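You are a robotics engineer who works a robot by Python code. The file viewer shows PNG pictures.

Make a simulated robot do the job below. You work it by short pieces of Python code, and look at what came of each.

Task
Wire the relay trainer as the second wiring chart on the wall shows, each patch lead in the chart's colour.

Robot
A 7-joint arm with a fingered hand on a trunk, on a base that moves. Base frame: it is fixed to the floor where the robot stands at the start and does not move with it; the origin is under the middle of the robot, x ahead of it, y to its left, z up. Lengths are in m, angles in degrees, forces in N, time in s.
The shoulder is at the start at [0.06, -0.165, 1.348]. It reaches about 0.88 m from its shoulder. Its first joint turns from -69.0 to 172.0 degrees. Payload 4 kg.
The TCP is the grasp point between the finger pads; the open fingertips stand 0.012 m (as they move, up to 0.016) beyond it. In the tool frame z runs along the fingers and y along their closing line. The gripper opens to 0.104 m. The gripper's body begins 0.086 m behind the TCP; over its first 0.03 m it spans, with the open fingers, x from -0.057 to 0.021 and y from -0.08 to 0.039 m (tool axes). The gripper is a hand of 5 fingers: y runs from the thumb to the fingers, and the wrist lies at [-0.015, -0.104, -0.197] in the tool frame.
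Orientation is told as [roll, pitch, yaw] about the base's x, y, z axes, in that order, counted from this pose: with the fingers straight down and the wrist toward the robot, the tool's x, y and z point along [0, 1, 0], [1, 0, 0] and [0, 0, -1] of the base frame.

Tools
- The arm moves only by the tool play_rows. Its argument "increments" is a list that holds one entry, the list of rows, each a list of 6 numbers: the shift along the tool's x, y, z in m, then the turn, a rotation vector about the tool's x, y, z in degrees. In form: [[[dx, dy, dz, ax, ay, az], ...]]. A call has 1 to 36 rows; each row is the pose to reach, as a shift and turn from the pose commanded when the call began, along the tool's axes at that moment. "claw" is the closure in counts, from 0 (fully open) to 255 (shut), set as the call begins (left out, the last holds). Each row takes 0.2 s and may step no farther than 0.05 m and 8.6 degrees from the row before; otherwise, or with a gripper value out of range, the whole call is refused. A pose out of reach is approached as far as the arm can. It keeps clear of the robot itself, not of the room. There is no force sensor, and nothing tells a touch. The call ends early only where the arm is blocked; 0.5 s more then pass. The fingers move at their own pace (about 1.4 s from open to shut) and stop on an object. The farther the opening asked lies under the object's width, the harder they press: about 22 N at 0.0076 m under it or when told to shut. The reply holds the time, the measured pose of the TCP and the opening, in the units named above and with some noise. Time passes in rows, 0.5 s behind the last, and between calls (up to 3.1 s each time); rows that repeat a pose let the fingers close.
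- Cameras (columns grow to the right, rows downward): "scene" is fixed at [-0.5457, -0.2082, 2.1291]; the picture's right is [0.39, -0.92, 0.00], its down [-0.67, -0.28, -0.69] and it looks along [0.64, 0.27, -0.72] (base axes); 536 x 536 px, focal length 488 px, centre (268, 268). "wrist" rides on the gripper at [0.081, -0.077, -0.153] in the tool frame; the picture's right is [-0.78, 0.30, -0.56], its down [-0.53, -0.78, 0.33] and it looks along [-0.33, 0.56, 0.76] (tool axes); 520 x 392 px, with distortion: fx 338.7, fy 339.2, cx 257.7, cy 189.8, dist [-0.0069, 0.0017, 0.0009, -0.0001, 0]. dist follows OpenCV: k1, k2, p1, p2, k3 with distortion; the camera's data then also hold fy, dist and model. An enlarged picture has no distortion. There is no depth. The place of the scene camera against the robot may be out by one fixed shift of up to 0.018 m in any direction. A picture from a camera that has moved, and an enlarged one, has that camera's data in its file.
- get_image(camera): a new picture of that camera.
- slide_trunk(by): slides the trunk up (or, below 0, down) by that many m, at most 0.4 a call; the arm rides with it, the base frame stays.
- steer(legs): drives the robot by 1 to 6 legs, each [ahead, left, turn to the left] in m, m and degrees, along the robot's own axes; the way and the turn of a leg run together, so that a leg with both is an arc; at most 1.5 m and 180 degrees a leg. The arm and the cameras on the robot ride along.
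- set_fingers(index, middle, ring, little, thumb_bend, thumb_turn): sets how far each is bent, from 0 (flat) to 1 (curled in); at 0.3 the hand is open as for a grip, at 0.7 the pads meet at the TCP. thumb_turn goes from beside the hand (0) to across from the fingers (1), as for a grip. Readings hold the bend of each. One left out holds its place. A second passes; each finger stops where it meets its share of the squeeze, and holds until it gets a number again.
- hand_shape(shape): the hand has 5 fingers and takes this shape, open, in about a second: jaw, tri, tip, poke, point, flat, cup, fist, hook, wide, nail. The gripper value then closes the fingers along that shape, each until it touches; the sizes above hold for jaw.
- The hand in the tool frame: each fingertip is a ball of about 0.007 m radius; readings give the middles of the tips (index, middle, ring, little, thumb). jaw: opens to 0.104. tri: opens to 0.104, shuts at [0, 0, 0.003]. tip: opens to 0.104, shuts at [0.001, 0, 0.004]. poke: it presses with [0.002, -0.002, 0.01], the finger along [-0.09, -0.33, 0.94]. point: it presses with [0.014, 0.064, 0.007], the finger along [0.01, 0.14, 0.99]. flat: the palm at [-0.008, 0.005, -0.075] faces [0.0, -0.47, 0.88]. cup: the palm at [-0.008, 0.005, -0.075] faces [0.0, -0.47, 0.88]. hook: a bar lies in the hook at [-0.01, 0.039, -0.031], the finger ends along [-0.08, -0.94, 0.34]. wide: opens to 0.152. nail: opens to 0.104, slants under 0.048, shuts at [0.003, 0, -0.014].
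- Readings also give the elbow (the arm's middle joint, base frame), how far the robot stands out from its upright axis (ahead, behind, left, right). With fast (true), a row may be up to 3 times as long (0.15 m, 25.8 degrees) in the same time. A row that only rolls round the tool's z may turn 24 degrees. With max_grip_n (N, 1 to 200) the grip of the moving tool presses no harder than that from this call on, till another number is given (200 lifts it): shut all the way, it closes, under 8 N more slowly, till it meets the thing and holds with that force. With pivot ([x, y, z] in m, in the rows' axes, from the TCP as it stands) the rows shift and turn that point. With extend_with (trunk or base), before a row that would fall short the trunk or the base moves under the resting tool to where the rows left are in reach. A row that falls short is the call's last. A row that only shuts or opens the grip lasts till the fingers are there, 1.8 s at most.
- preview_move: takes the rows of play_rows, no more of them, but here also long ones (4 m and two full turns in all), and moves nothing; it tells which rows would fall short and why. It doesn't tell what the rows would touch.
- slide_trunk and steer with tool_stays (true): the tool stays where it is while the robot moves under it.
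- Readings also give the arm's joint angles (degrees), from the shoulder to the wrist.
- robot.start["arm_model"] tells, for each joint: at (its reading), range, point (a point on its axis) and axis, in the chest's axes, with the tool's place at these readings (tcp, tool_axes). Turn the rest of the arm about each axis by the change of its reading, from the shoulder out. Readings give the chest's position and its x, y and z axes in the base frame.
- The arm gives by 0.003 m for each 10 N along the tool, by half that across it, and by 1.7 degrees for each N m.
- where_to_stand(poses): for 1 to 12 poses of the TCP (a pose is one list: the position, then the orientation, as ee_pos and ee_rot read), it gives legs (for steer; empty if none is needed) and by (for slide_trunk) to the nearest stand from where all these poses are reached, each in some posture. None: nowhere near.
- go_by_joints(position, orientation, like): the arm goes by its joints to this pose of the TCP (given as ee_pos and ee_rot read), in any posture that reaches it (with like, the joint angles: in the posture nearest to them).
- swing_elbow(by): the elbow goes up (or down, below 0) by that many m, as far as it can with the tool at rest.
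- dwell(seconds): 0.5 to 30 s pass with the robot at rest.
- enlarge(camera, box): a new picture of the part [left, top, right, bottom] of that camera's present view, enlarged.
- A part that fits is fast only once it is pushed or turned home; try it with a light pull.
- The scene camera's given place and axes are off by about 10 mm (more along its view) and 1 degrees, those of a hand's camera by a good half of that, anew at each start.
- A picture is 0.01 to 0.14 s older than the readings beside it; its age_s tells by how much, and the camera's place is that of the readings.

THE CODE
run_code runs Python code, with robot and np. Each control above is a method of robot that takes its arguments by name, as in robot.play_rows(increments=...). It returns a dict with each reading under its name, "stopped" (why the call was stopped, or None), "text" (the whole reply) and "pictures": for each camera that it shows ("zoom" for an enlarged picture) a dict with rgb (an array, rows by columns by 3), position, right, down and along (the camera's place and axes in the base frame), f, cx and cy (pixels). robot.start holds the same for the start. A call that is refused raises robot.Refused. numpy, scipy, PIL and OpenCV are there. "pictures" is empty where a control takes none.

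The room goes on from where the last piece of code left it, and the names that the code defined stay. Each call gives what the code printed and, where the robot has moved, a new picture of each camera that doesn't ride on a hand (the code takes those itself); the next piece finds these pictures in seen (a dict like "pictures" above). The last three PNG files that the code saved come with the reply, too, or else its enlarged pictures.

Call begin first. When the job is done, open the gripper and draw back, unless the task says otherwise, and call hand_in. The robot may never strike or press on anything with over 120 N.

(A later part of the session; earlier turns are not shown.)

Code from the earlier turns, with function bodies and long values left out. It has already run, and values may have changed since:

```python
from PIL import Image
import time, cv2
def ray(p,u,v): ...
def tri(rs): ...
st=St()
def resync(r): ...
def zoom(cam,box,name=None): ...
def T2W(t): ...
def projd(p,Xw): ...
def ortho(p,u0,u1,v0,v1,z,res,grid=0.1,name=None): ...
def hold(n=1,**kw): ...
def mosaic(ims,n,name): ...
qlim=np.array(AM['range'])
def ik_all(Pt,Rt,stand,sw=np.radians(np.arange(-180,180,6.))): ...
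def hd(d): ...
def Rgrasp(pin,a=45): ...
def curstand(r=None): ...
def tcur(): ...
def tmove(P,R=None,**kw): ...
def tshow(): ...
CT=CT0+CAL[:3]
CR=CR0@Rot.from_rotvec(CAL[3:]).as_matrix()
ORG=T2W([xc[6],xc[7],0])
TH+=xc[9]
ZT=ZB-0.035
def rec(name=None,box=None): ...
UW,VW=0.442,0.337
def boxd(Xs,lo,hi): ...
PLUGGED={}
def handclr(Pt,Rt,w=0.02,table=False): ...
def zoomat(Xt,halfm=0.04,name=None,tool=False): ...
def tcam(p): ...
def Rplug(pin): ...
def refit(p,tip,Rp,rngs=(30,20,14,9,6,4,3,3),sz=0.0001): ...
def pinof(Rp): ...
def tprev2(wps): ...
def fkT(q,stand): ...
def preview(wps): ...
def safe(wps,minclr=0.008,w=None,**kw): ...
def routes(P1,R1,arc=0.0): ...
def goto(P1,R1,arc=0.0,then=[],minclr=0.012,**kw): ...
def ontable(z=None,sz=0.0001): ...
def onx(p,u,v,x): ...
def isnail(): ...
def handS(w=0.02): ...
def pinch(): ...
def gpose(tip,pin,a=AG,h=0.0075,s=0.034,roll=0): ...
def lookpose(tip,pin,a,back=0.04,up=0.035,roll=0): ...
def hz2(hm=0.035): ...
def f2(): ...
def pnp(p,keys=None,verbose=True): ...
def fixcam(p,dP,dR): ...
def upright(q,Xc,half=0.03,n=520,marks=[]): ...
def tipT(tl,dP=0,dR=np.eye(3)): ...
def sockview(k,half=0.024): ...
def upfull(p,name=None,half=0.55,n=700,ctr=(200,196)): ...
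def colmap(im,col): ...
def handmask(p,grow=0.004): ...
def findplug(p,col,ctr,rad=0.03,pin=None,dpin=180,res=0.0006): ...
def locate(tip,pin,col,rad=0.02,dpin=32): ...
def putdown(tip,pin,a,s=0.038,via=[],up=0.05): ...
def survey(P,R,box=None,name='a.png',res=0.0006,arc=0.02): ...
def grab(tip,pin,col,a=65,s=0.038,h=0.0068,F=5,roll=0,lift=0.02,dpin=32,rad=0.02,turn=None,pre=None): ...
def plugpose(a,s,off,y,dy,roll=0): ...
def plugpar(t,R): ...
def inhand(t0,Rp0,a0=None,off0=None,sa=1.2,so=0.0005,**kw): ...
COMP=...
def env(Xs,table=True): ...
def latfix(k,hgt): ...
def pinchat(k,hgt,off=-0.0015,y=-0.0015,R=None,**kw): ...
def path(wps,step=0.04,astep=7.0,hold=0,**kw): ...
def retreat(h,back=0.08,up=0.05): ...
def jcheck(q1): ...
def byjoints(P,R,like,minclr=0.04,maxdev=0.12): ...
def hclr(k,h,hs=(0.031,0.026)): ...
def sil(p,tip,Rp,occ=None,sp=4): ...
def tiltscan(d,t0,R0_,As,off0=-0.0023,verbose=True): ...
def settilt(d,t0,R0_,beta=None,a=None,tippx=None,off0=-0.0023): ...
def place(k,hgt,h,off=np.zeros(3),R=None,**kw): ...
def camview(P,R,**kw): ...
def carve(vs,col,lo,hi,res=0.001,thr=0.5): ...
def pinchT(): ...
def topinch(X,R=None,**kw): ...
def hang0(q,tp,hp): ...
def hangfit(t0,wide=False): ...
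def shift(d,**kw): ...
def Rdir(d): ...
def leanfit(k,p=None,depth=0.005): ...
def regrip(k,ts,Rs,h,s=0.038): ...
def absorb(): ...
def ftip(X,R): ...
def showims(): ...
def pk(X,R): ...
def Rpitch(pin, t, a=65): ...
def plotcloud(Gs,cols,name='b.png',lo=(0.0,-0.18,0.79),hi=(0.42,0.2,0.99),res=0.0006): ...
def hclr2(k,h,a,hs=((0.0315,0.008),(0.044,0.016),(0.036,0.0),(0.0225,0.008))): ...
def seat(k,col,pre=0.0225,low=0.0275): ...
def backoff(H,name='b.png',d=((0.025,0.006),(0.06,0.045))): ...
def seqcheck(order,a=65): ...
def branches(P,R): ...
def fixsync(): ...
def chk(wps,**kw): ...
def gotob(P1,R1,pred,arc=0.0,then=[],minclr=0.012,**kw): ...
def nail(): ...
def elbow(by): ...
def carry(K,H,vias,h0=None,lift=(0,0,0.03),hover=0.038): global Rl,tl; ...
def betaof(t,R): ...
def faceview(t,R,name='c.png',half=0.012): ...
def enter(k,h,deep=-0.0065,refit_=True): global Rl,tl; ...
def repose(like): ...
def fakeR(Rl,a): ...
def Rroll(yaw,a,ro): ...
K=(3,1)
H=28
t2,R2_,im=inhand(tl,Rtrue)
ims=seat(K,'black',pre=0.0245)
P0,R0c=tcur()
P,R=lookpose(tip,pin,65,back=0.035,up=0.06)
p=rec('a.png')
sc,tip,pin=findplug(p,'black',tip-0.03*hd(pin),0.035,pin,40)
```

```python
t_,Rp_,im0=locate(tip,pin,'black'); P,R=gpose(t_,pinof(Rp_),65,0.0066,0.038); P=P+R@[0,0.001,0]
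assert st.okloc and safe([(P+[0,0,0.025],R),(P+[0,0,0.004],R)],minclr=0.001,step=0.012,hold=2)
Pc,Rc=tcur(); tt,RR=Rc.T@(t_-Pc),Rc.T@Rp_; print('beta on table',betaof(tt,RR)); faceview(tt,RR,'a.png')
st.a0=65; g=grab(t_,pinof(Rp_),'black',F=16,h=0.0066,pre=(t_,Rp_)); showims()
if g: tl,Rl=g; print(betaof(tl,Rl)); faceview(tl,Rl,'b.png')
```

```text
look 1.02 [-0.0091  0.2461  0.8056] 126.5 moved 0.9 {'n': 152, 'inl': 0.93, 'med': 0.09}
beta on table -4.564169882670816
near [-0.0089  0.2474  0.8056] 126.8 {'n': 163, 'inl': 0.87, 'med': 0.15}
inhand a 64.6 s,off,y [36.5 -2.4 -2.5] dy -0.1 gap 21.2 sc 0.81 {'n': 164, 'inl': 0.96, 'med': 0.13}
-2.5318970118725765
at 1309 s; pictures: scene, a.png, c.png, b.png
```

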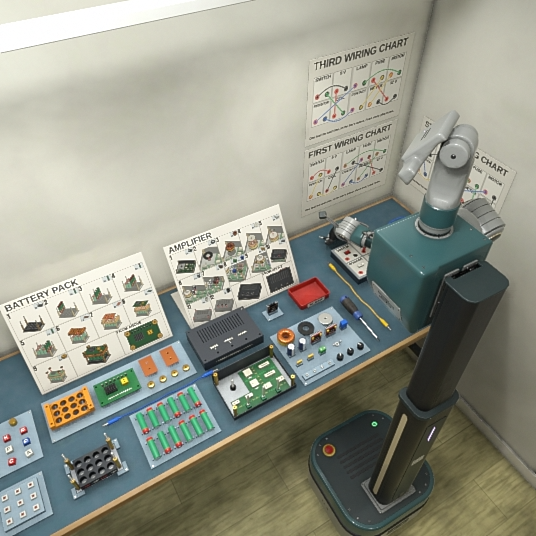

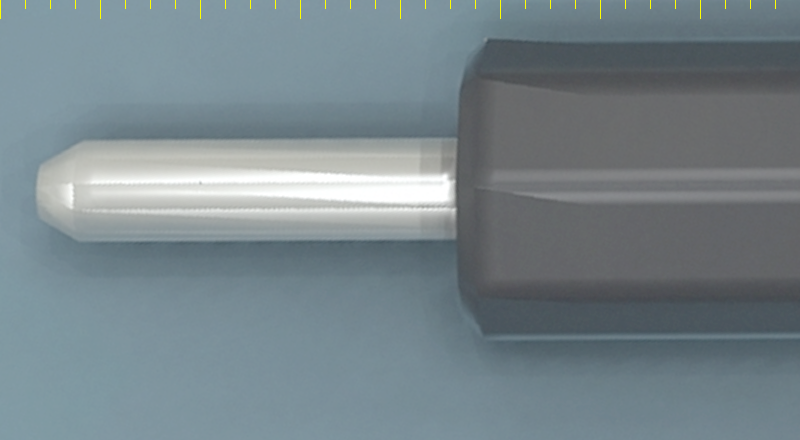

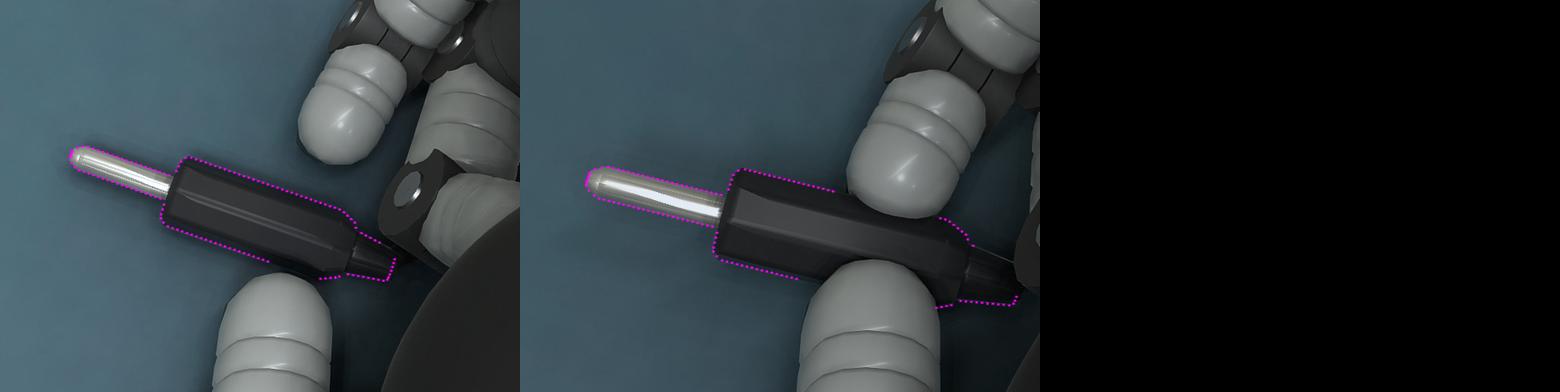

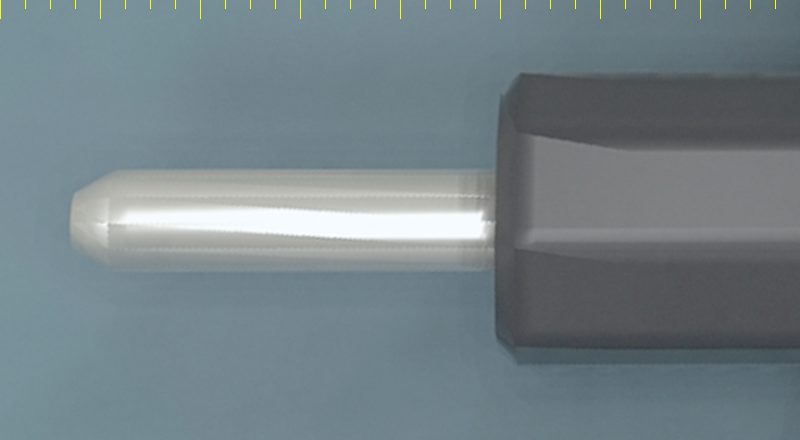

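```python
K=(1,1); H=60
assert safe([pk((0.015,0.21,0.86),Rpitch(140,5)),pk((0.025,0.195,0.91),Rpitch(190,40))],step=0.02,astep=5)
carry(K,H,[(0.03,0.17,0.895),(0.036,0.12,0.888)],h0=50,lift=(0,0,0.005)); print(betaof(tl,Rl)); faceview(tl,Rl,'a.png')
```

```text
[(50, [13.9, 16.8, 16.0]), (55, [11.7, 14.9, 14.1]), (60, [9.4, 12.4, 11.7]), (65, [6.8, 10.0, 9.4]), (70, [3.9, 7.6, 7.2])]
t 1316.2 T [0.0337 0.1771 0.9272] cmd-meas mm [1.6 3.5 1.5] deg [ 0.4  0.1 -0. ] w 0.0056 q [21.7, 43.4, -55.3, 98.3, -35.9, -41.1, 20.2] elbT [ 0.209 -0.262  1.101] 
inhand a 65.1 s,off,y [36.5 -2.4 -2.7] dy -0.084 gap 21.2 sc 0.86 {'n': 166, 'inl': 0.8, 'med': 0.23}
t 1318.1 T [0.0406 0.088  0.9077] cmd-meas mm [ 0.7  3.5 -0.9] deg [0.5 0.  0.2] w 0.0056 q [7.9, 53.8, -53.2, 107.7, -50.9, -34.2, 31.1] elbT [ 0.252 -0.329  1.125] 
pnp [(0, 1), (1, 1)] d mm [-0.1 -1.   0.6] deg [-0.07 -0.01  0.02] res 0.02
inhand a 65.0 s,off,y [36.5 -2.4 -2.6] dy -0.082 gap 21.2 sc 0.8 {'n': 162, 'inl': 0.85, 'med': 0.27}
[ 9.5 12.6 12. ]
-2.616361233711659
at 1318 s; pictures: scene, b.png, c.png, a.png
```

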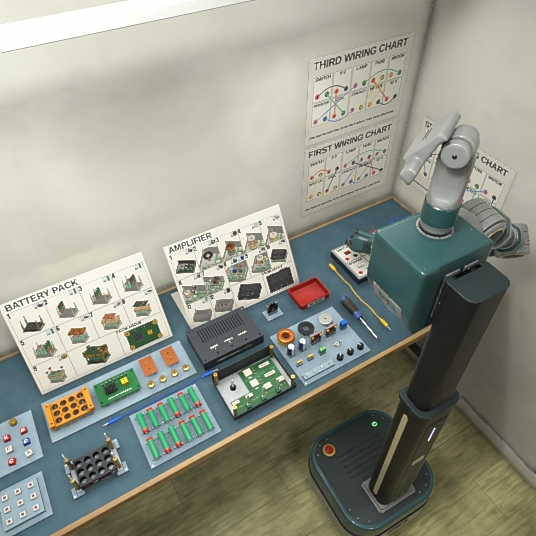

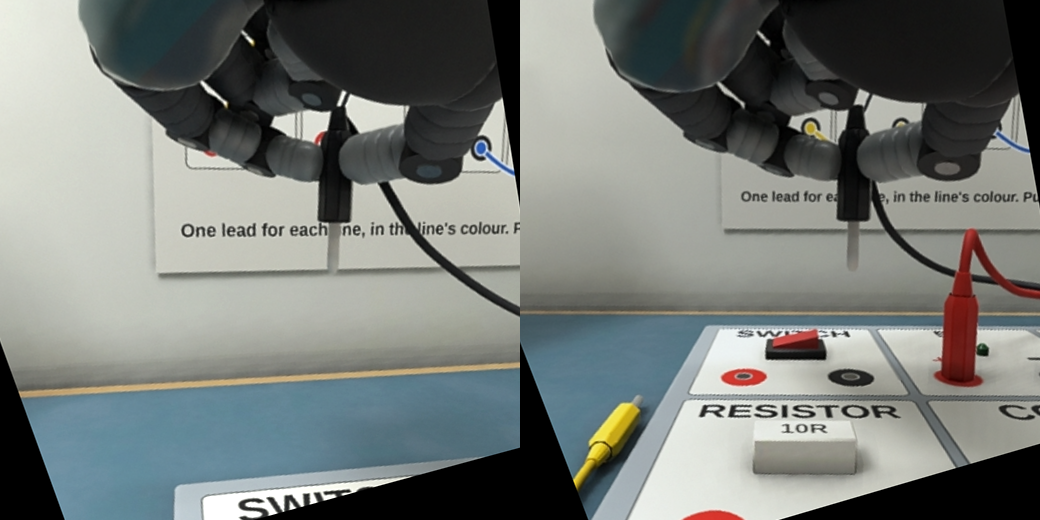

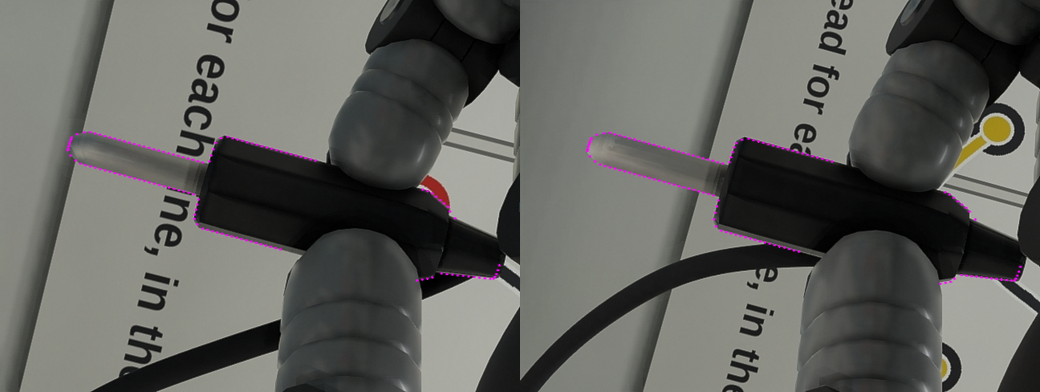

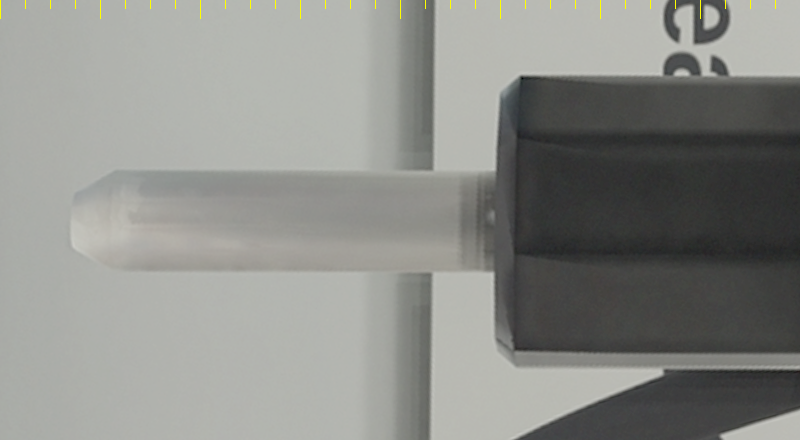

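```python
def enter2(K,H,hfix=0.02,deep=-0.006):
    place(K,hfix,H,step=0.006,hold=2); dP,dR=pnp(rec())
    if np.linalg.norm(dP)>0: st.dP,st.dR=dP,dR
    latfix(K,hfix); ims=[sockview(K,0.03)[0]['rgb']]
    place(K,0.003,H,step=0.005,hold=2); ims.append(sockview(K)[0]['rgb'])
    place(K,-0.002,H,step=0.002,hold=2); ims.append(sockview(K)[0]['rgb']); tshow()
    place(K,deep,H,step=0.002,hold=2); ims.append(sockview(K)[0]['rgb']); tshow()
    mosaic([i[40:470,80:440] for i in ims],4,'c.png')
enter2(K,H)
```

```text
pnp [(0, 0), (0, 1), (1, 1)] d mm [-0.  -1.2  0.3] deg [-0.44 -0.09 -0.21] res 0.04
latfix mm [-0.12 -0.03 -0.19]
t 1321.8 T [0.0406 0.0909 0.8661] cmd-meas mm [0.9 1.8 0.6] deg [ 0.2 -0.   0.1] w 0.0056 q [6.0, 49.3, -52.5, 99.4, -63.1, -30.8, 40.6] elbT [ 0.233 -0.332  1.104] 
t 1322.7 T [0.0416 0.0904 0.8649] cmd-meas mm [-0.1  2.3 -2.2] deg [ 0.2 -0.1  0.1] w 0.0055 q [5.9, 48.9, -52.3, 98.6, -64.0, -30.5, 41.5] elbT [ 0.233 -0.333  1.103]
at 1323 s; pictures: scene, c.png
```

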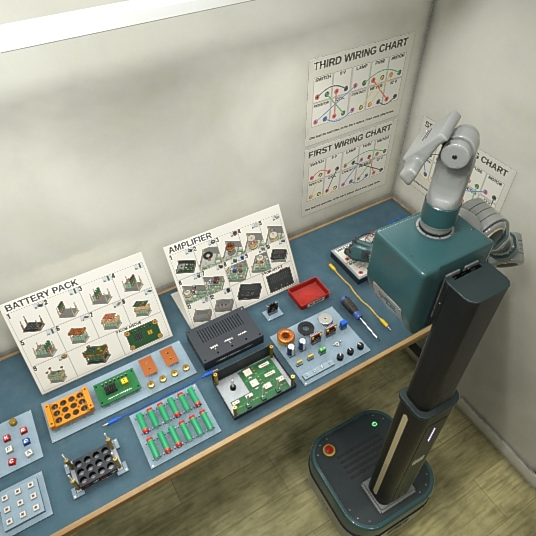

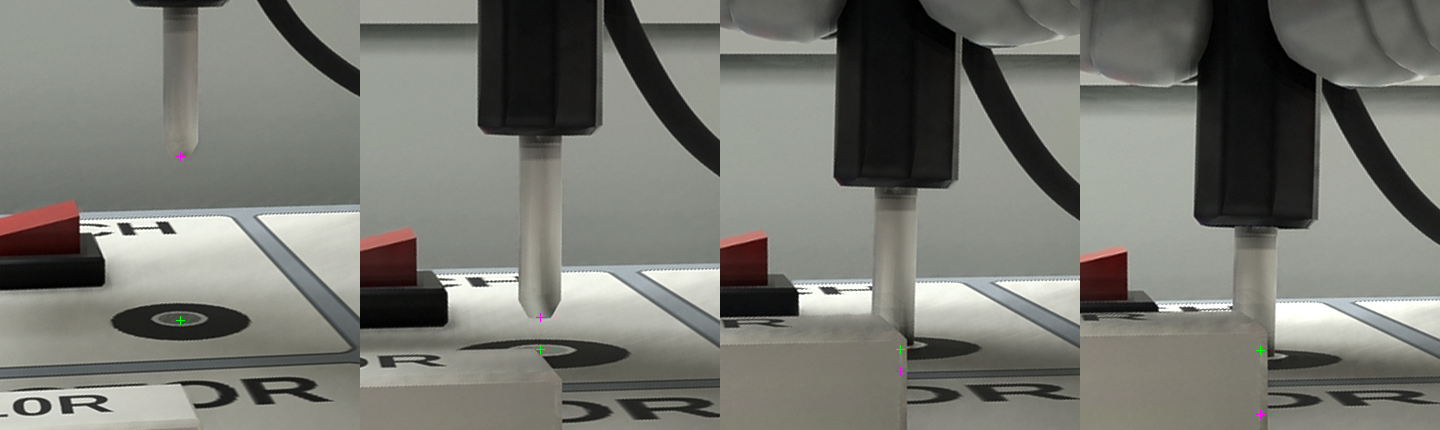

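```python
print(COMP[:3])
ims=seat(K,'black',pre=0.024); mosaic(ims,4,'c.png'); backoff(H,d=((0.022,0.014),(0.06,0.065)))
```

```text
[([0.008, 0.104, 0.8350364915098786], [0.03, 0.12, 0.8460364915098786]), ([0.163, 0.104, 0.8350364915098786], [0.179, 0.12, 0.8520364915098786]), ([0.231, 0.106, 0.8350364915098786], [0.263, 0.118, 0.8450364915098786])]
0.0 [0.77, 0.98, 1.0, 1.0, 0.5, 1.0] [[4.5, 2.7, -13.9], [-7.6, -4.1, -54.6], [-25.1, -7.0, -61.5], [2.3, -8.8, -14.1]]
t 1332.1 T [0.0403 0.0921 0.8685] cmd-meas mm [ 2.6  0.7 -8.7] deg [-0.2 -0.2  0.1] w 0.0 q [6.6, 49.3, -52.8, 99.0, -63.7, -30.9, 41.6] elbT [ 0.234 -0.332  1.102]
at 1338 s; pictures: scene, c.png, b.png
```

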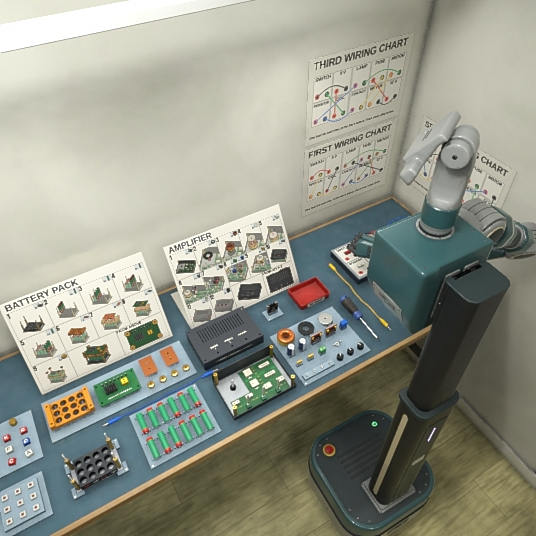

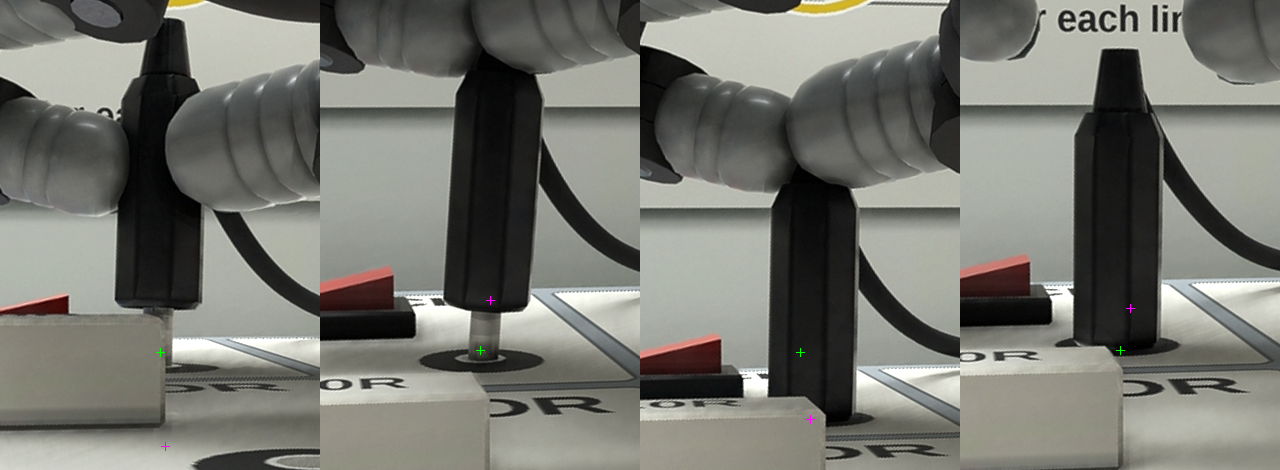

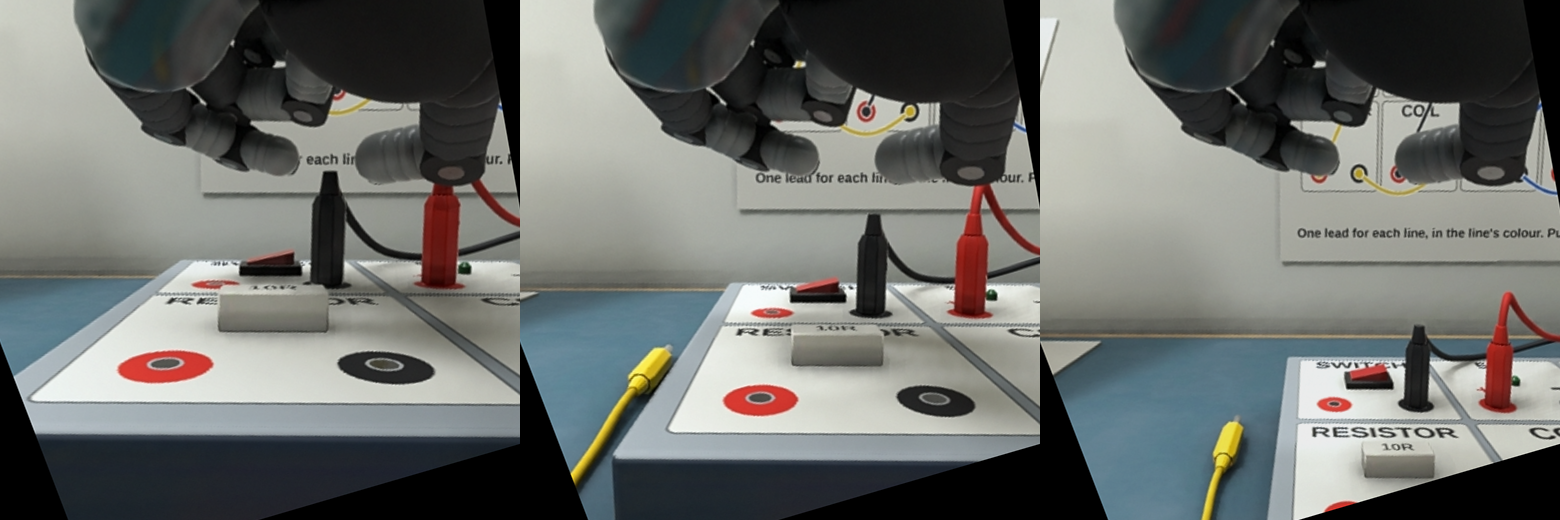

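```python
P0,R0c=tcur(); safe([(np.array([0.05,-0.02,0.99]),R0c)],step=0.02); tshow()
z1=zoom('scene',[60,340,250,530],'a.png'); z2=zoom('scene',[165,335,255,425],'b.png')
ortho(z1,-1.2,-0.5,-0.32,0.12,ZT+0.005,0.0007,grid=0.05,name='c.png')
```

```text
t 1340.1 T [ 0.0476 -0.022   0.9904] cmd-meas mm [ 2.4  2.  -0.4] deg [ 0.2 -0.  -0.1] w 0.0214 q [-6.0, 73.0, -52.5, 133.3, -55.7, -48.5, 36.3] elbT [ 0.307 -0.372  1.22 ]
at 1340 s; pictures: scene, a.png, b.png, c.png
```

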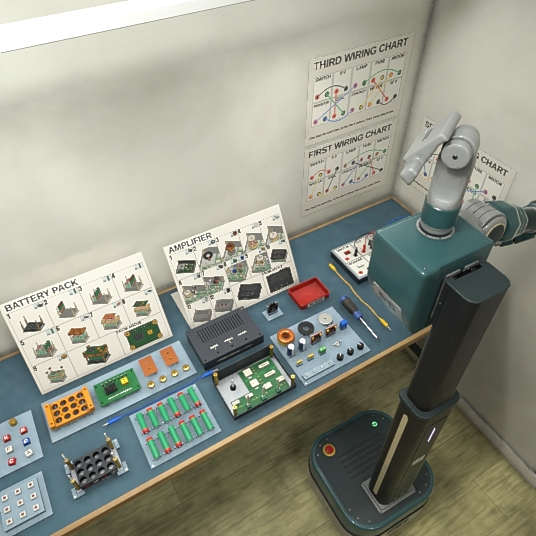

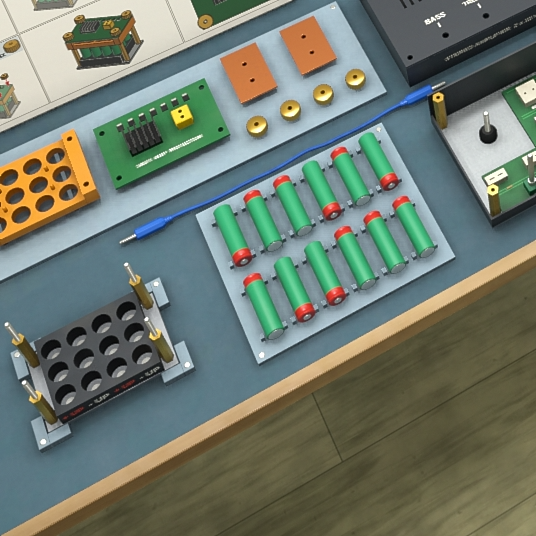

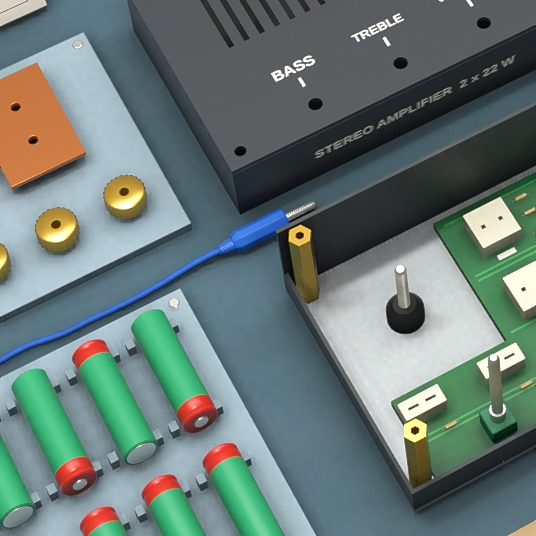

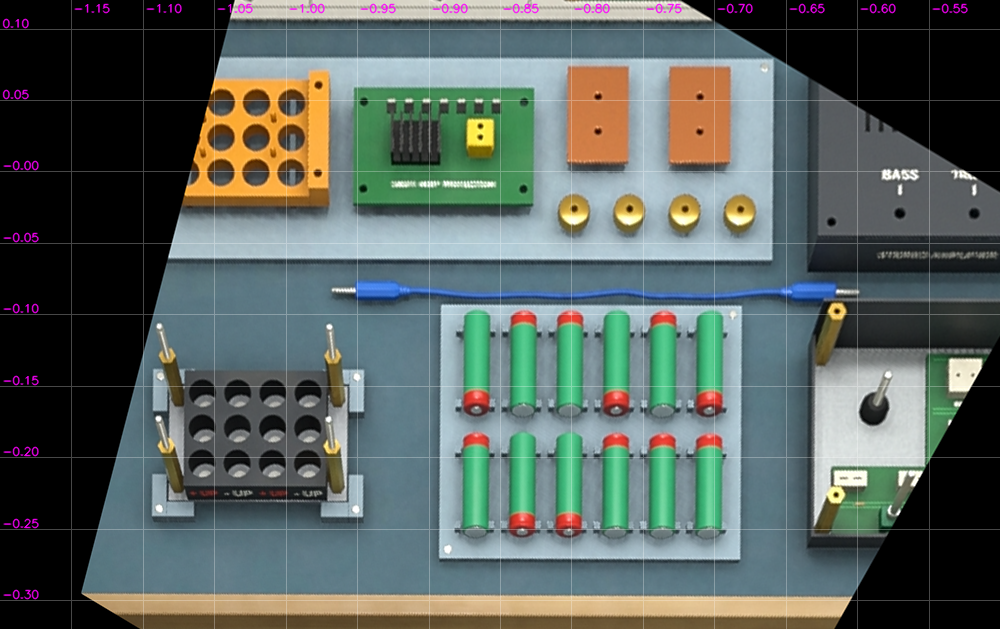

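```python
s=robot.get_image(camera='scene')['pictures']['scene']; im=s['rgb'].copy()
for u in np.linspace(-0.18,-1.05,6):
    c=projd(s,T2W(np.array([[u+0.26*np.cos(t),-0.56+0.26*np.sin(t),0] for t in np.linspace(0,6.283,40)]))); cv2.polylines(im,[np.round(c).astype(np.int32)],True,(255,0,255),1)
Image.fromarray(im).save('a.png')
print(curstand(),st.last['robot x, y, heading'],ORG,np.degrees(TH))
STAND0=curstand(); ORG0=ORG.copy(); TH0=TH
stn=(-1.06,-0.56,88.7,1.34)
for nm,(P,R) in dict(g=gpose((-0.968,-0.083),180,88,0.0068,0.035),l=lookpose((-0.968,-0.083),180,88,up=0.06),h1=pk((-0.83,-0.083,1.0),Rpitch(180,30)),h2=pk((-0.73,-0.083,1.17),Rpitch(200,60)),h3=pk((-0.73,-0.083,1.17),Rpitch(225,70))).items():
    q,el,Wt,Sb=ik_all(P,R,stn); mar=np.minimum(q-qlim[:,0],qlim[:,1]-q).min(1); print(nm,len(q),np.round(q[mar.argmax()]) if len(q) else None,mar.max() if len(q) else None)
```

```text
(np.float64(-0.17553465022439088), np.float64(-0.4170963301253891), np.float64(88.71536019091103), np.float64(1.3355)) [0.2989, -0.2563, 52.7] [ 0.6889 -0.0228  0.    ] -36.015360190911025
g 28 [ 44.  44. -93.  96.   7. -49.  88.] 48.36872854293358
l 28 [  60.   53. -106.  106.   13.  -49.   92.] 38.30878493641927
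h1 50 [  91.   65. -121.  121.   31.  -55.   80.] 23.221525961546092
h2 62 [ 120.   81. -124.  130.   43.  -66.   27.] 14.28390546985031
h3 70 [-39.  87.  34. 131.  44. -47.  -5.] 13.218775611211413
at 1340 s; pictures: a.png
```

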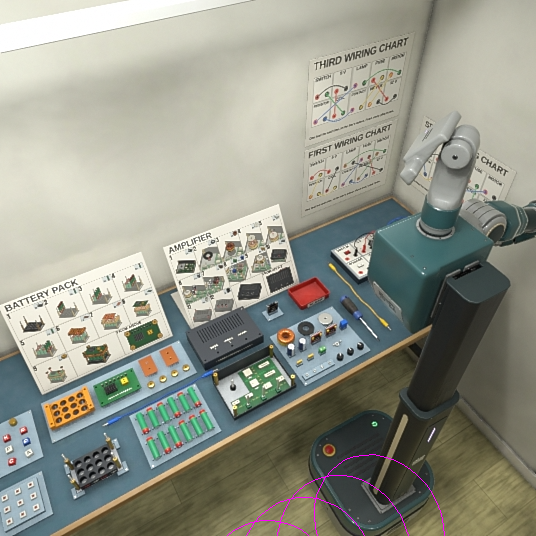

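```python
print(goto(np.array([0.03,-0.05,1.0]),Rgrasp(215,75),hold=1,step=0.03)); tshow()
def drive2(legs):
    r=robot.steer(legs=legs); resync(r); fixsync(); print(r['stopped'],r['robot x, y, heading'],np.round(curstand(),3)); return r
r=drive2([[-0.16,0,0],[0,0.38,0]]); tshow()
P0,R0c=tcur(); print(goto(P0+[0,-0.06,0.02],Rgrasp(265,75),hold=2,step=0.03)); p=rec('a.png')
im=p['rgb'].copy()
for u in np.linspace(-0.56,-1.06,4):
    c=projd(p,T2W(np.array([[u+0.26*np.cos(t),-0.58+0.26*np.sin(t),0] for t in np.linspace(0,6.283,40)]))); cv2.polylines(im,[np.round(c).astype(np.int32)],True,(255,0,255),1)
Image.fromarray(im).save('a.png')
```

```text
True
t 1344.1 T [ 0.0289 -0.0525  0.9999] cmd-meas mm [1.1 2.5 0.1] deg [ 0.1 -0.   0.5] w 0.0214 q [19.5, 84.1, -46.3, 126.0, 82.8, -34.4, 2.7] elbT [ 0.325 -0.344  1.292] 
None [-0.103, -0.1555, 52.5] [-0.558 -0.567 88.515  1.334]
t 1348.1 T [-0.355  -0.2024  1.0009] cmd-meas mm [ 1.9  2.5 -0.3] deg [0. 0. 0.] w 0.0214 q [19.5, 84.0, -46.3, 126.1, 82.5, -34.4, 2.9] elbT [-0.062 -0.491  1.293] 
True
at 1350 s; pictures: scene, a.png
```

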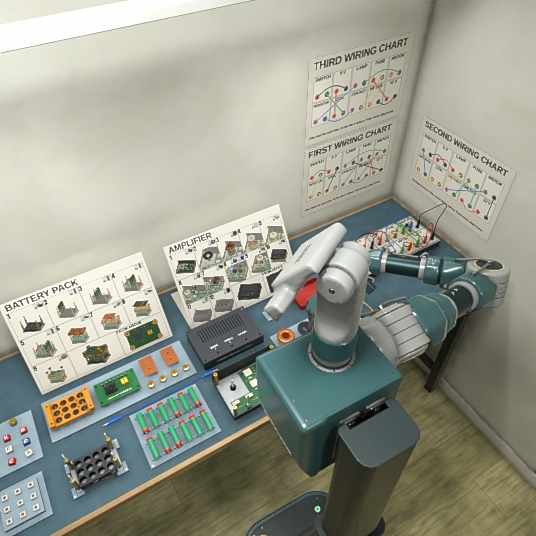

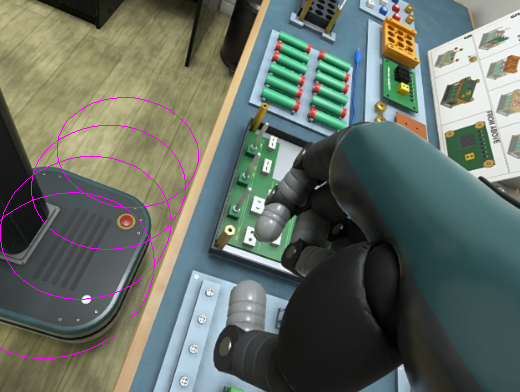

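```python
z=zoom('scene',[405,110,525,245]); 
# rectify the chart on the right wall (u = UW)
vs_=np.arange(0.33,-0.22,-0.0005); zs=np.arange(1.27,0.86,-0.0005); G=np.stack([np.full((len(zs),len(vs_)),UW),*np.meshgrid(vs_,zs)],-1)
m=projd(z,T2W(G)).astype(np.float32); Image.fromarray(cv2.remap(z['rgb'],m[...,0],m[...,1],cv2.INTER_CUBIC)).save('a.png')
z2=zoom('scene',[345,185,450,290],'b.png'); print(PLUGGED)
```

```text
{(9, 1): 'black', (9, 0): 'black', (8, 1): 'blue', (4, 0): 'blue', (8, 0): 'red', (7, 0): 'green', (7, 1): 'green', (6, 0): 'red', (5, 0): 'green', (6, 1): 'green', (3, 0): 'yellow', (5, 1): 'yellow', (4, 1): 'red', (2, 1): 'red', (3, 1): 'black', (1, 1): 'black'}
at 1350 s; pictures: a.png, b.png
```

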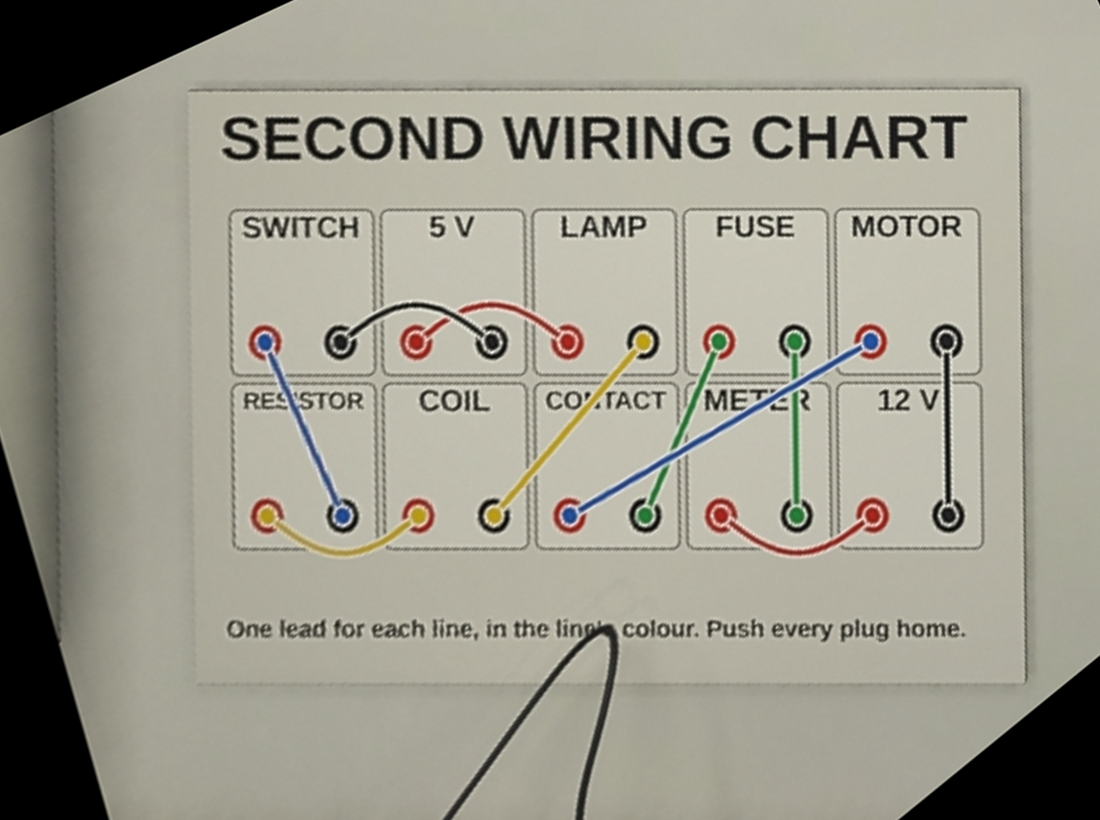

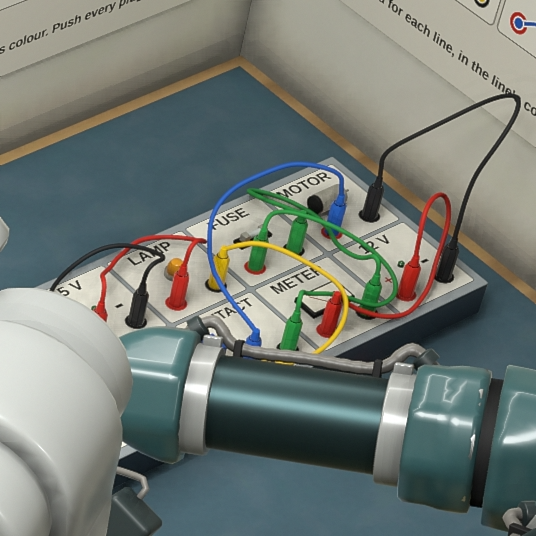

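```python
P0,R0c=tcur(); print(goto(np.array([P0[0]-0.03,-0.12,1.0]),Rgrasp(180,85),hold=1,step=0.03)); tshow()
r=drive2([[-0.01,0.50,0]]); tshow()
P0,R0c=tcur(); print(safe([(np.array([-0.86,-0.10,0.95]),Rgrasp(180,88))],step=0.025,hold=2)); tshow()
p=rec('a.png'); ortho(p,-1.15,-0.78,-0.28,0.08,ZT+0.0055,0.0005,grid=0.02,name='b.png'); print(findplug(p,'blue',np.array([-0.94,-0.083]),0.05,180,30))
```

```text
True
t 1353.8 T [-0.3852 -0.1219  0.9998] cmd-meas mm [2.1 1.9 0.2] deg [-0.1 -0.2 -0. ] w 0.0214 q [23.8, 59.4, -43.3, 129.1, 30.7, -70.7, 58.5] elbT [-0.11  -0.432  1.172] 
None [-0.5064, 0.1454, 52.5] [-1.06  -0.563 88.515  1.338]
t 1356.9 T [-0.8846 -0.1187  0.9993] cmd-meas mm [ 1.9  2.5 -0.3] deg [0. 0. 0.] w 0.0214 q [23.8, 59.5, -43.2, 129.1, 30.8, -70.5, 58.4] elbT [-0.612 -0.429  1.173] 
True
t 1358.5 T [-0.8635 -0.1011  0.9518] cmd-meas mm [ 3.5  1.1 -1.8] deg [-0.1  0.2 -0.1] w 0.0214 q [21.4, 57.8, -45.5, 121.3, 25.8, -65.1, 55.2] elbT [-0.615 -0.434  1.161] 
(np.float32(0.7906611), array([-0.9786, -0.0782,  0.8055]), np.int64(178))
at 1359 s; pictures: scene, a.png, b.png
```

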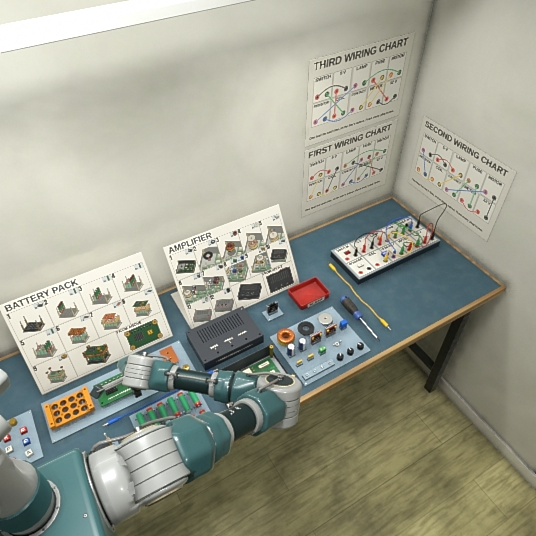

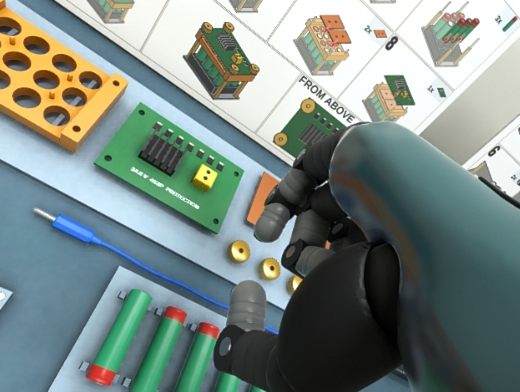

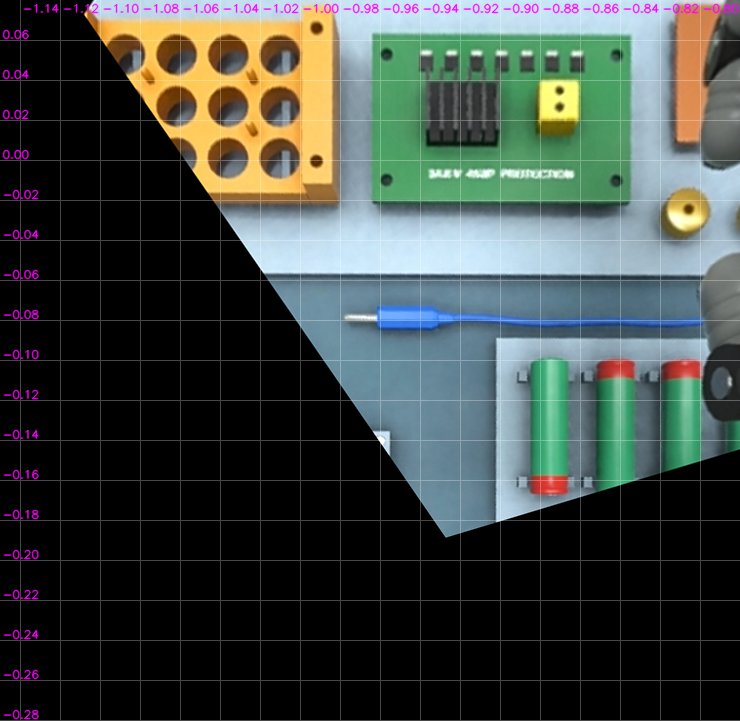

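```python
env0=env
LOC=[([-1.3,-0.057,0.7],[-0.67,0.09,ZT+0.004]),([-0.964,-0.022,0.7],[-0.835,0.063,ZT+0.010]),([-0.94,0.003,0.7],[-0.855,0.05,ZT+0.028]),([-1.15,-0.022,0.7],[-0.98,0.07,ZT+0.028]),
     ([-0.902,-0.27,0.7],[-0.69,-0.089,ZT+0.005]),([-0.887,-0.26,0.7],[-0.70,-0.098,ZT+0.026]),([-1.11,-0.245,0.7],[-0.955,-0.136,ZT+0.012]),([-1.10,-0.23,0.7],[-0.966,-0.145,ZT+0.08]),
     ([-0.825,-0.04,0.7],[-0.68,-0.01,ZT+0.018]),([-0.65,-0.28,0.7],[-0.10,0.1,ZT+0.07]),([-3,0.10,0.7],[-0.16,0.35,1.10])]
def envL(Xs,table=True):
    Xs=np.asarray(Xs); L=[VW-Xs[...,1]]+[boxd(Xs,lo,hi) for lo,hi in LOC]
    if table: L.append(boxd(Xs,[-3,-0.305,0.7],[0.45,0.35,ZT]))
    return np.minimum.reduce(L)
env=envL
tip=np.array([-0.9786,-0.0782,ZT+0.0055]); pin=179
for a in (90,80,70,65):
    print(a,[round(handclr(*gpose(tip,pin,a,0.0075,0.034,ro),0.018).min()*1000,1) for ro in (-6,0,6)])
P,R=lookpose(tip,pin,85,back=0.03,up=0.06); print(safe([(P,R)],step=0.02,hold=2,minclr=0.01)); tshow()
p=rec('a.png'); zoomat(np.array([-0.96,-0.065,ZT+0.003]),0.025,'b.png'); print(tcam(p)['position'])
```

```text
90 [np.float64(-1.0), np.float64(-3.3), np.float64(-5.5)]
80 [np.float64(-0.9), np.float64(-3.2), np.float64(-5.4)]
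70 [np.float64(-0.9), np.float64(-3.1), np.float64(-5.4)]
65 [np.float64(-0.8), np.float64(-3.1), np.float64(-5.3)]
True
t 1360.2 T [-0.9165 -0.08    0.8549] cmd-meas mm [ 3.4  0.7 -2.1] deg [ 0.1  0.1 -0. ] w 0.0214 q [18.3, 43.2, -49.8, 105.7, 14.2, -57.2, 56.7] elbT [-0.673 -0.42   1.098] 
[-0.9736 -0.1419  1.004 ]
at 1360 s; pictures: scene, a.png, b.png
```

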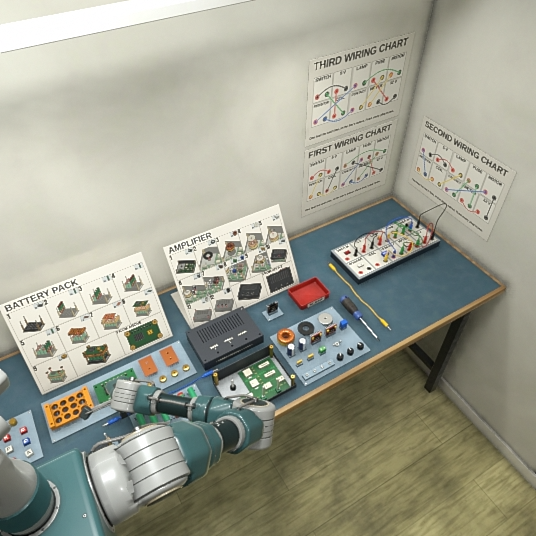

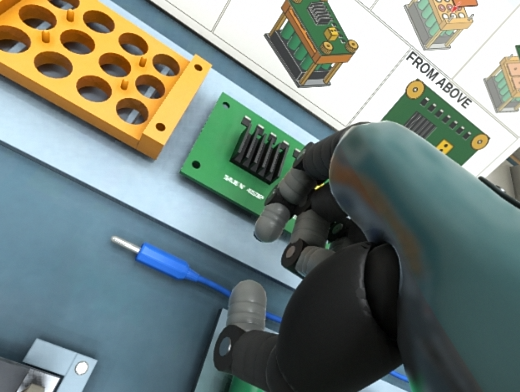

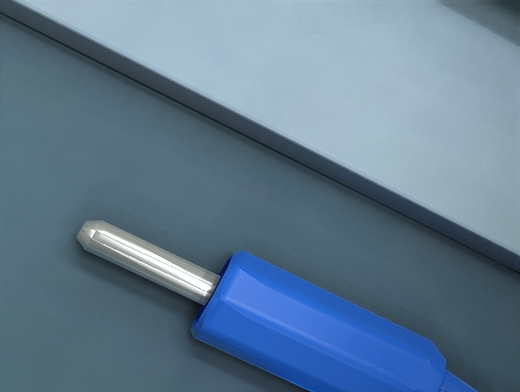

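```python
LOC[0]=([-1.3,-0.057,0.7],[-0.67,0.09,ZT+0.005])
t_,Rp_,im0=locate(tip,pin,'blue'); pin=pinof(Rp_)
for h,ro in ((0.0095,-5),(0.01,-5),(0.0095,-7)):
    P,R=gpose(t_,pin,88,h,0.033,ro); Hs=handS(0.017); X=P+Hs[:,:3]@R.T
    print(h,ro,round(handclr(P,R,0.017).min()*1000,1),round(handclr(P,R,0.006).min()*1000,1),'table',round(((X[:,2]-Hs[:,3]).min()-ZT)*1000,1))
for v in (-0.092,-0.095,-0.098):
    for u in (-0.978,-0.972,-0.966): print(u,v,[round(handclr(*gpose((u,v),184,a,0.0072,0.036),0.019).min()*1000,1) for a in (95,88,80)])
```

```text
look 0.98 [-0.977  -0.0794  0.8055] 179.7 moved 0.6 {'n': 168, 'inl': 0.93, 'med': 0.13}
0.0095 -5 -0.2 0.5 table 0.4
0.01 -5 0.3 1.0 table 0.9
0.0095 -7 0.5 1.3 table -0.2
-0.978 -0.092 [np.float64(-3.2), np.float64(-3.1), np.float64(-2.9)]
-0.972 -0.092 [np.float64(-3.2), np.float64(-3.1), np.float64(-2.9)]
-0.966 -0.092 [np.float64(-3.2), np.float64(-3.1), np.float64(-2.9)]
-0.978 -0.095 [np.float64(-2.2), np.float64(-2.1), np.float64(-2.0)]
-0.972 -0.095 [np.float64(-2.2), np.float64(-2.1), np.float64(-2.0)]
-0.966 -0.095 [np.float64(-2.2), np.float64(-2.1), np.float64(-2.0)]
-0.978 -0.098 [np.float64(-0.1), np.float64(-0.0), np.float64(0.0)]
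-0.972 -0.098 [np.float64(-0.1), np.float64(-0.0), np.float64(-0.9)]
-0.966 -0.098 [np.float64(-0.1), np.float64(-0.0), np.float64(-1.5)]
at 1360 s; pictures: 1820_zoom.png
```

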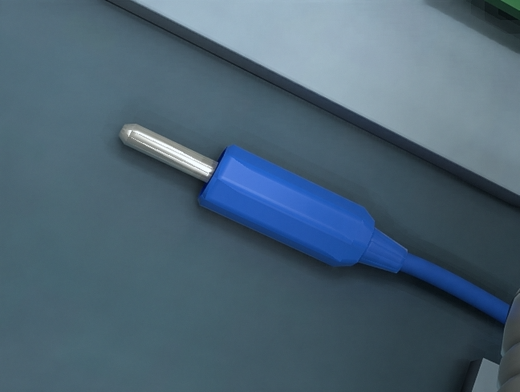

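```python
hold(3,claw=208,max_grip_n=12); f2()
P,R=gpose(t_,pin,88,0.0098,0.033,-5); P=P+R@[0,0.0005,0]
assert safe([(P+[0,0,0.025],R),(P+[0,0,0.008],R)],minclr=0.001,step=0.012,hold=2); tshow()
p=zoomat(pinch()+0.008*(R.T@Rp_[:,2]),0.03,tool=True)
t2,Rp2,info,im1=refit(p,t_,Rp_,(20,14,9,6,4,3,3)); print(t2,pinof(Rp2),info)
t3,Rp3,info,im2=refit(p,t2,Rp2,(6,4,3,3,2.5,2.5),sz=0.01); print('free z',t3,pinof(Rp3),info); mosaic([np.array(im1),np.array(im2)],2,'c.png'); rec('a.png')
```

```text
0.0192 [0.72, 0.93, 0.95, 0.96, 0.5, 1.0] [[3.5, 16.9, -13.2], [-9.1, -4.2, -47.3], [-25.0, -6.2, -54.3], [1.8, -17.8, -14.7]]
t 1362.7 T [-0.9447 -0.0803  0.8045] cmd-meas mm [ 3.   2.5 -1.2] deg [0.  0.  0.1] w 0.0192 q [15.1, 35.9, -52.7, 98.4, -1.9, -52.7, 61.9] elbT [-0.712 -0.428  1.065] 
[-0.9776 -0.0802  0.8055] -179.91494571263559 {'n': 149, 'inl': 0.91, 'med': 0.11}
free z [-0.9775 -0.0801  0.8053] -179.96009266342224 {'n': 150, 'inl': 0.91, 'med': 0.12}
at 1363 s; pictures: scene, c.png, a.png
```

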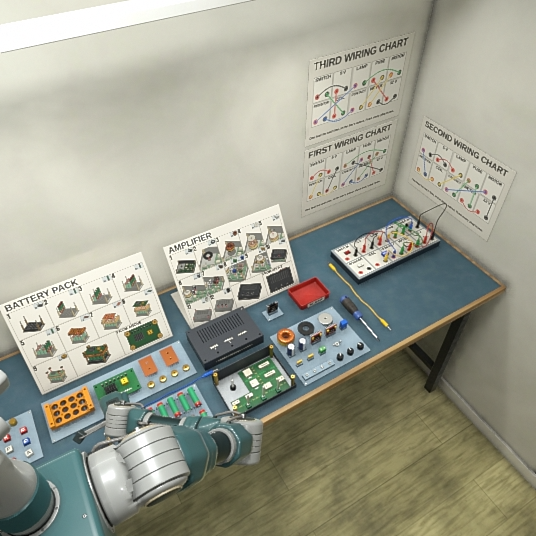

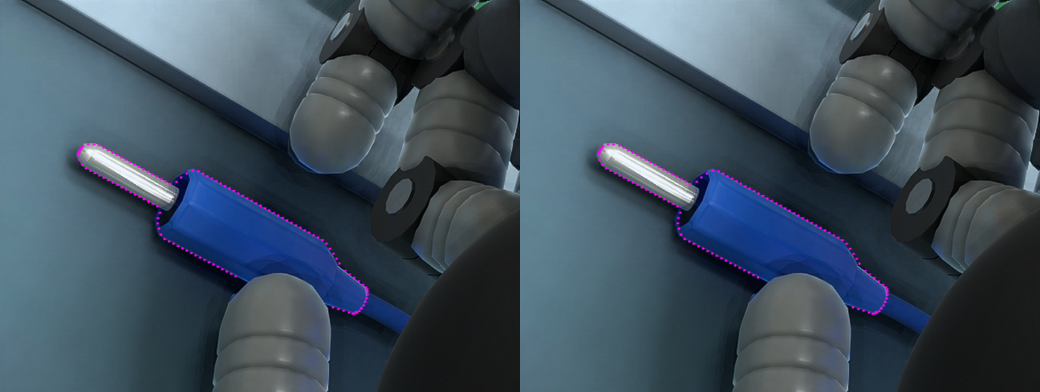

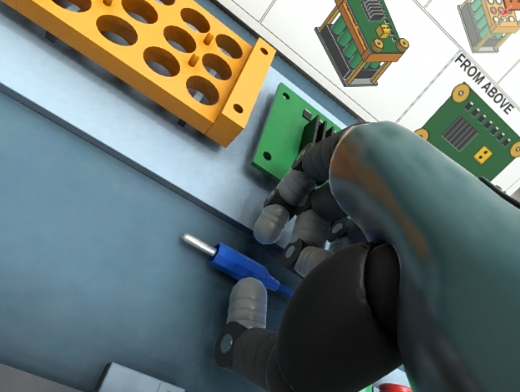

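```python
pB=rec(); Pl,Rl_=lookpose(np.array([-0.9786,-0.0782,ZT+0.0055]),179,85,back=0.03,up=0.06)
qA=dict(tcam(pB)); qA['position']=Pl+Rl_@CT; qA['right'],qA['down'],qA['along']=(Rl_@CR).T; qB=tcam(pB)
print('pcb hole',tri([ray(qA,196,164),ray(qB,268,157)])); print('frame hole',tri([ray(qA,161,128),ray(qB,238,108)]))
```

```text
pcb hole (array([-0.954 , -0.0157,  0.8163]), [np.float64(0.00036170632218637106), np.float64(0.0003617063221863266)])
frame hole (array([-0.9844, -0.0151,  0.8316]), [np.float64(0.0006554353177966134), np.float64(0.0006554353177961587)])
at 1363 s; pictures: none, as the robot has not moved
```

```python
P,R=gpose(t2,pinof(Rp2),88,0.0096,0.034,-5); P=P+R@[0,0.001,0]
tmove(P,R,step=0.003,hold=2); tshow(); hold(6,claw=255,max_grip_n=4); f2(); i0=hz2(0.035)['rgb']
tgt=t2+np.array([0.002,-0.0145,0])
P,R=gpose(tgt,182,88,0.0096,0.034,-5); P=P+R@[0,0.001,0]; tmove(P,R,step=0.003,hold=2); i1=hz2(0.035)['rgb']
hold(4,claw=222,max_grip_n=12); f2()
p=zoomat(pinch()+0.008*(R.T@Rp2[:,2]),0.03,tool=True); t4,Rp4,info,im=refit(p,tgt,Rplug(182),(30,20,14,9,6,4,3,3)); print(t4,pinof(Rp4),info)
mosaic([i0,i1,np.array(im)],3,'c.png'); rec('a.png')
```

```text
t 1364.0 T [-0.9446 -0.0772  0.7969] cmd-meas mm [ 3.3 -0.6 -1.7] deg [ 0.  -0.2  0.1] w 0.0192 q [15.0, 35.6, -52.9, 96.9, -2.1, -51.1, 61.7] elbT [-0.712 -0.428  1.063] 
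0.0067 [0.75, 0.98, 0.99, 1.0, 0.5, 1.0] [[4.7, 9.0, -13.9], [-9.1, -3.2, -53.8], [-25.3, -5.5, -61.9], [2.7, -12.6, -16.5]]
0.0141 [0.73, 0.94, 0.95, 0.97, 0.5, 1.0] [[3.1, 14.2, -12.5], [-8.6, -4.4, -48.2], [-25.0, -7.3, -56.1], [3.1, -14.4, -14.7]]
[-0.9763 -0.0994  0.8056] -172.425897721033 {'n': 155, 'inl': 0.86, 'med': 0.11}
at 1369 s; pictures: scene, c.png, a.png
```

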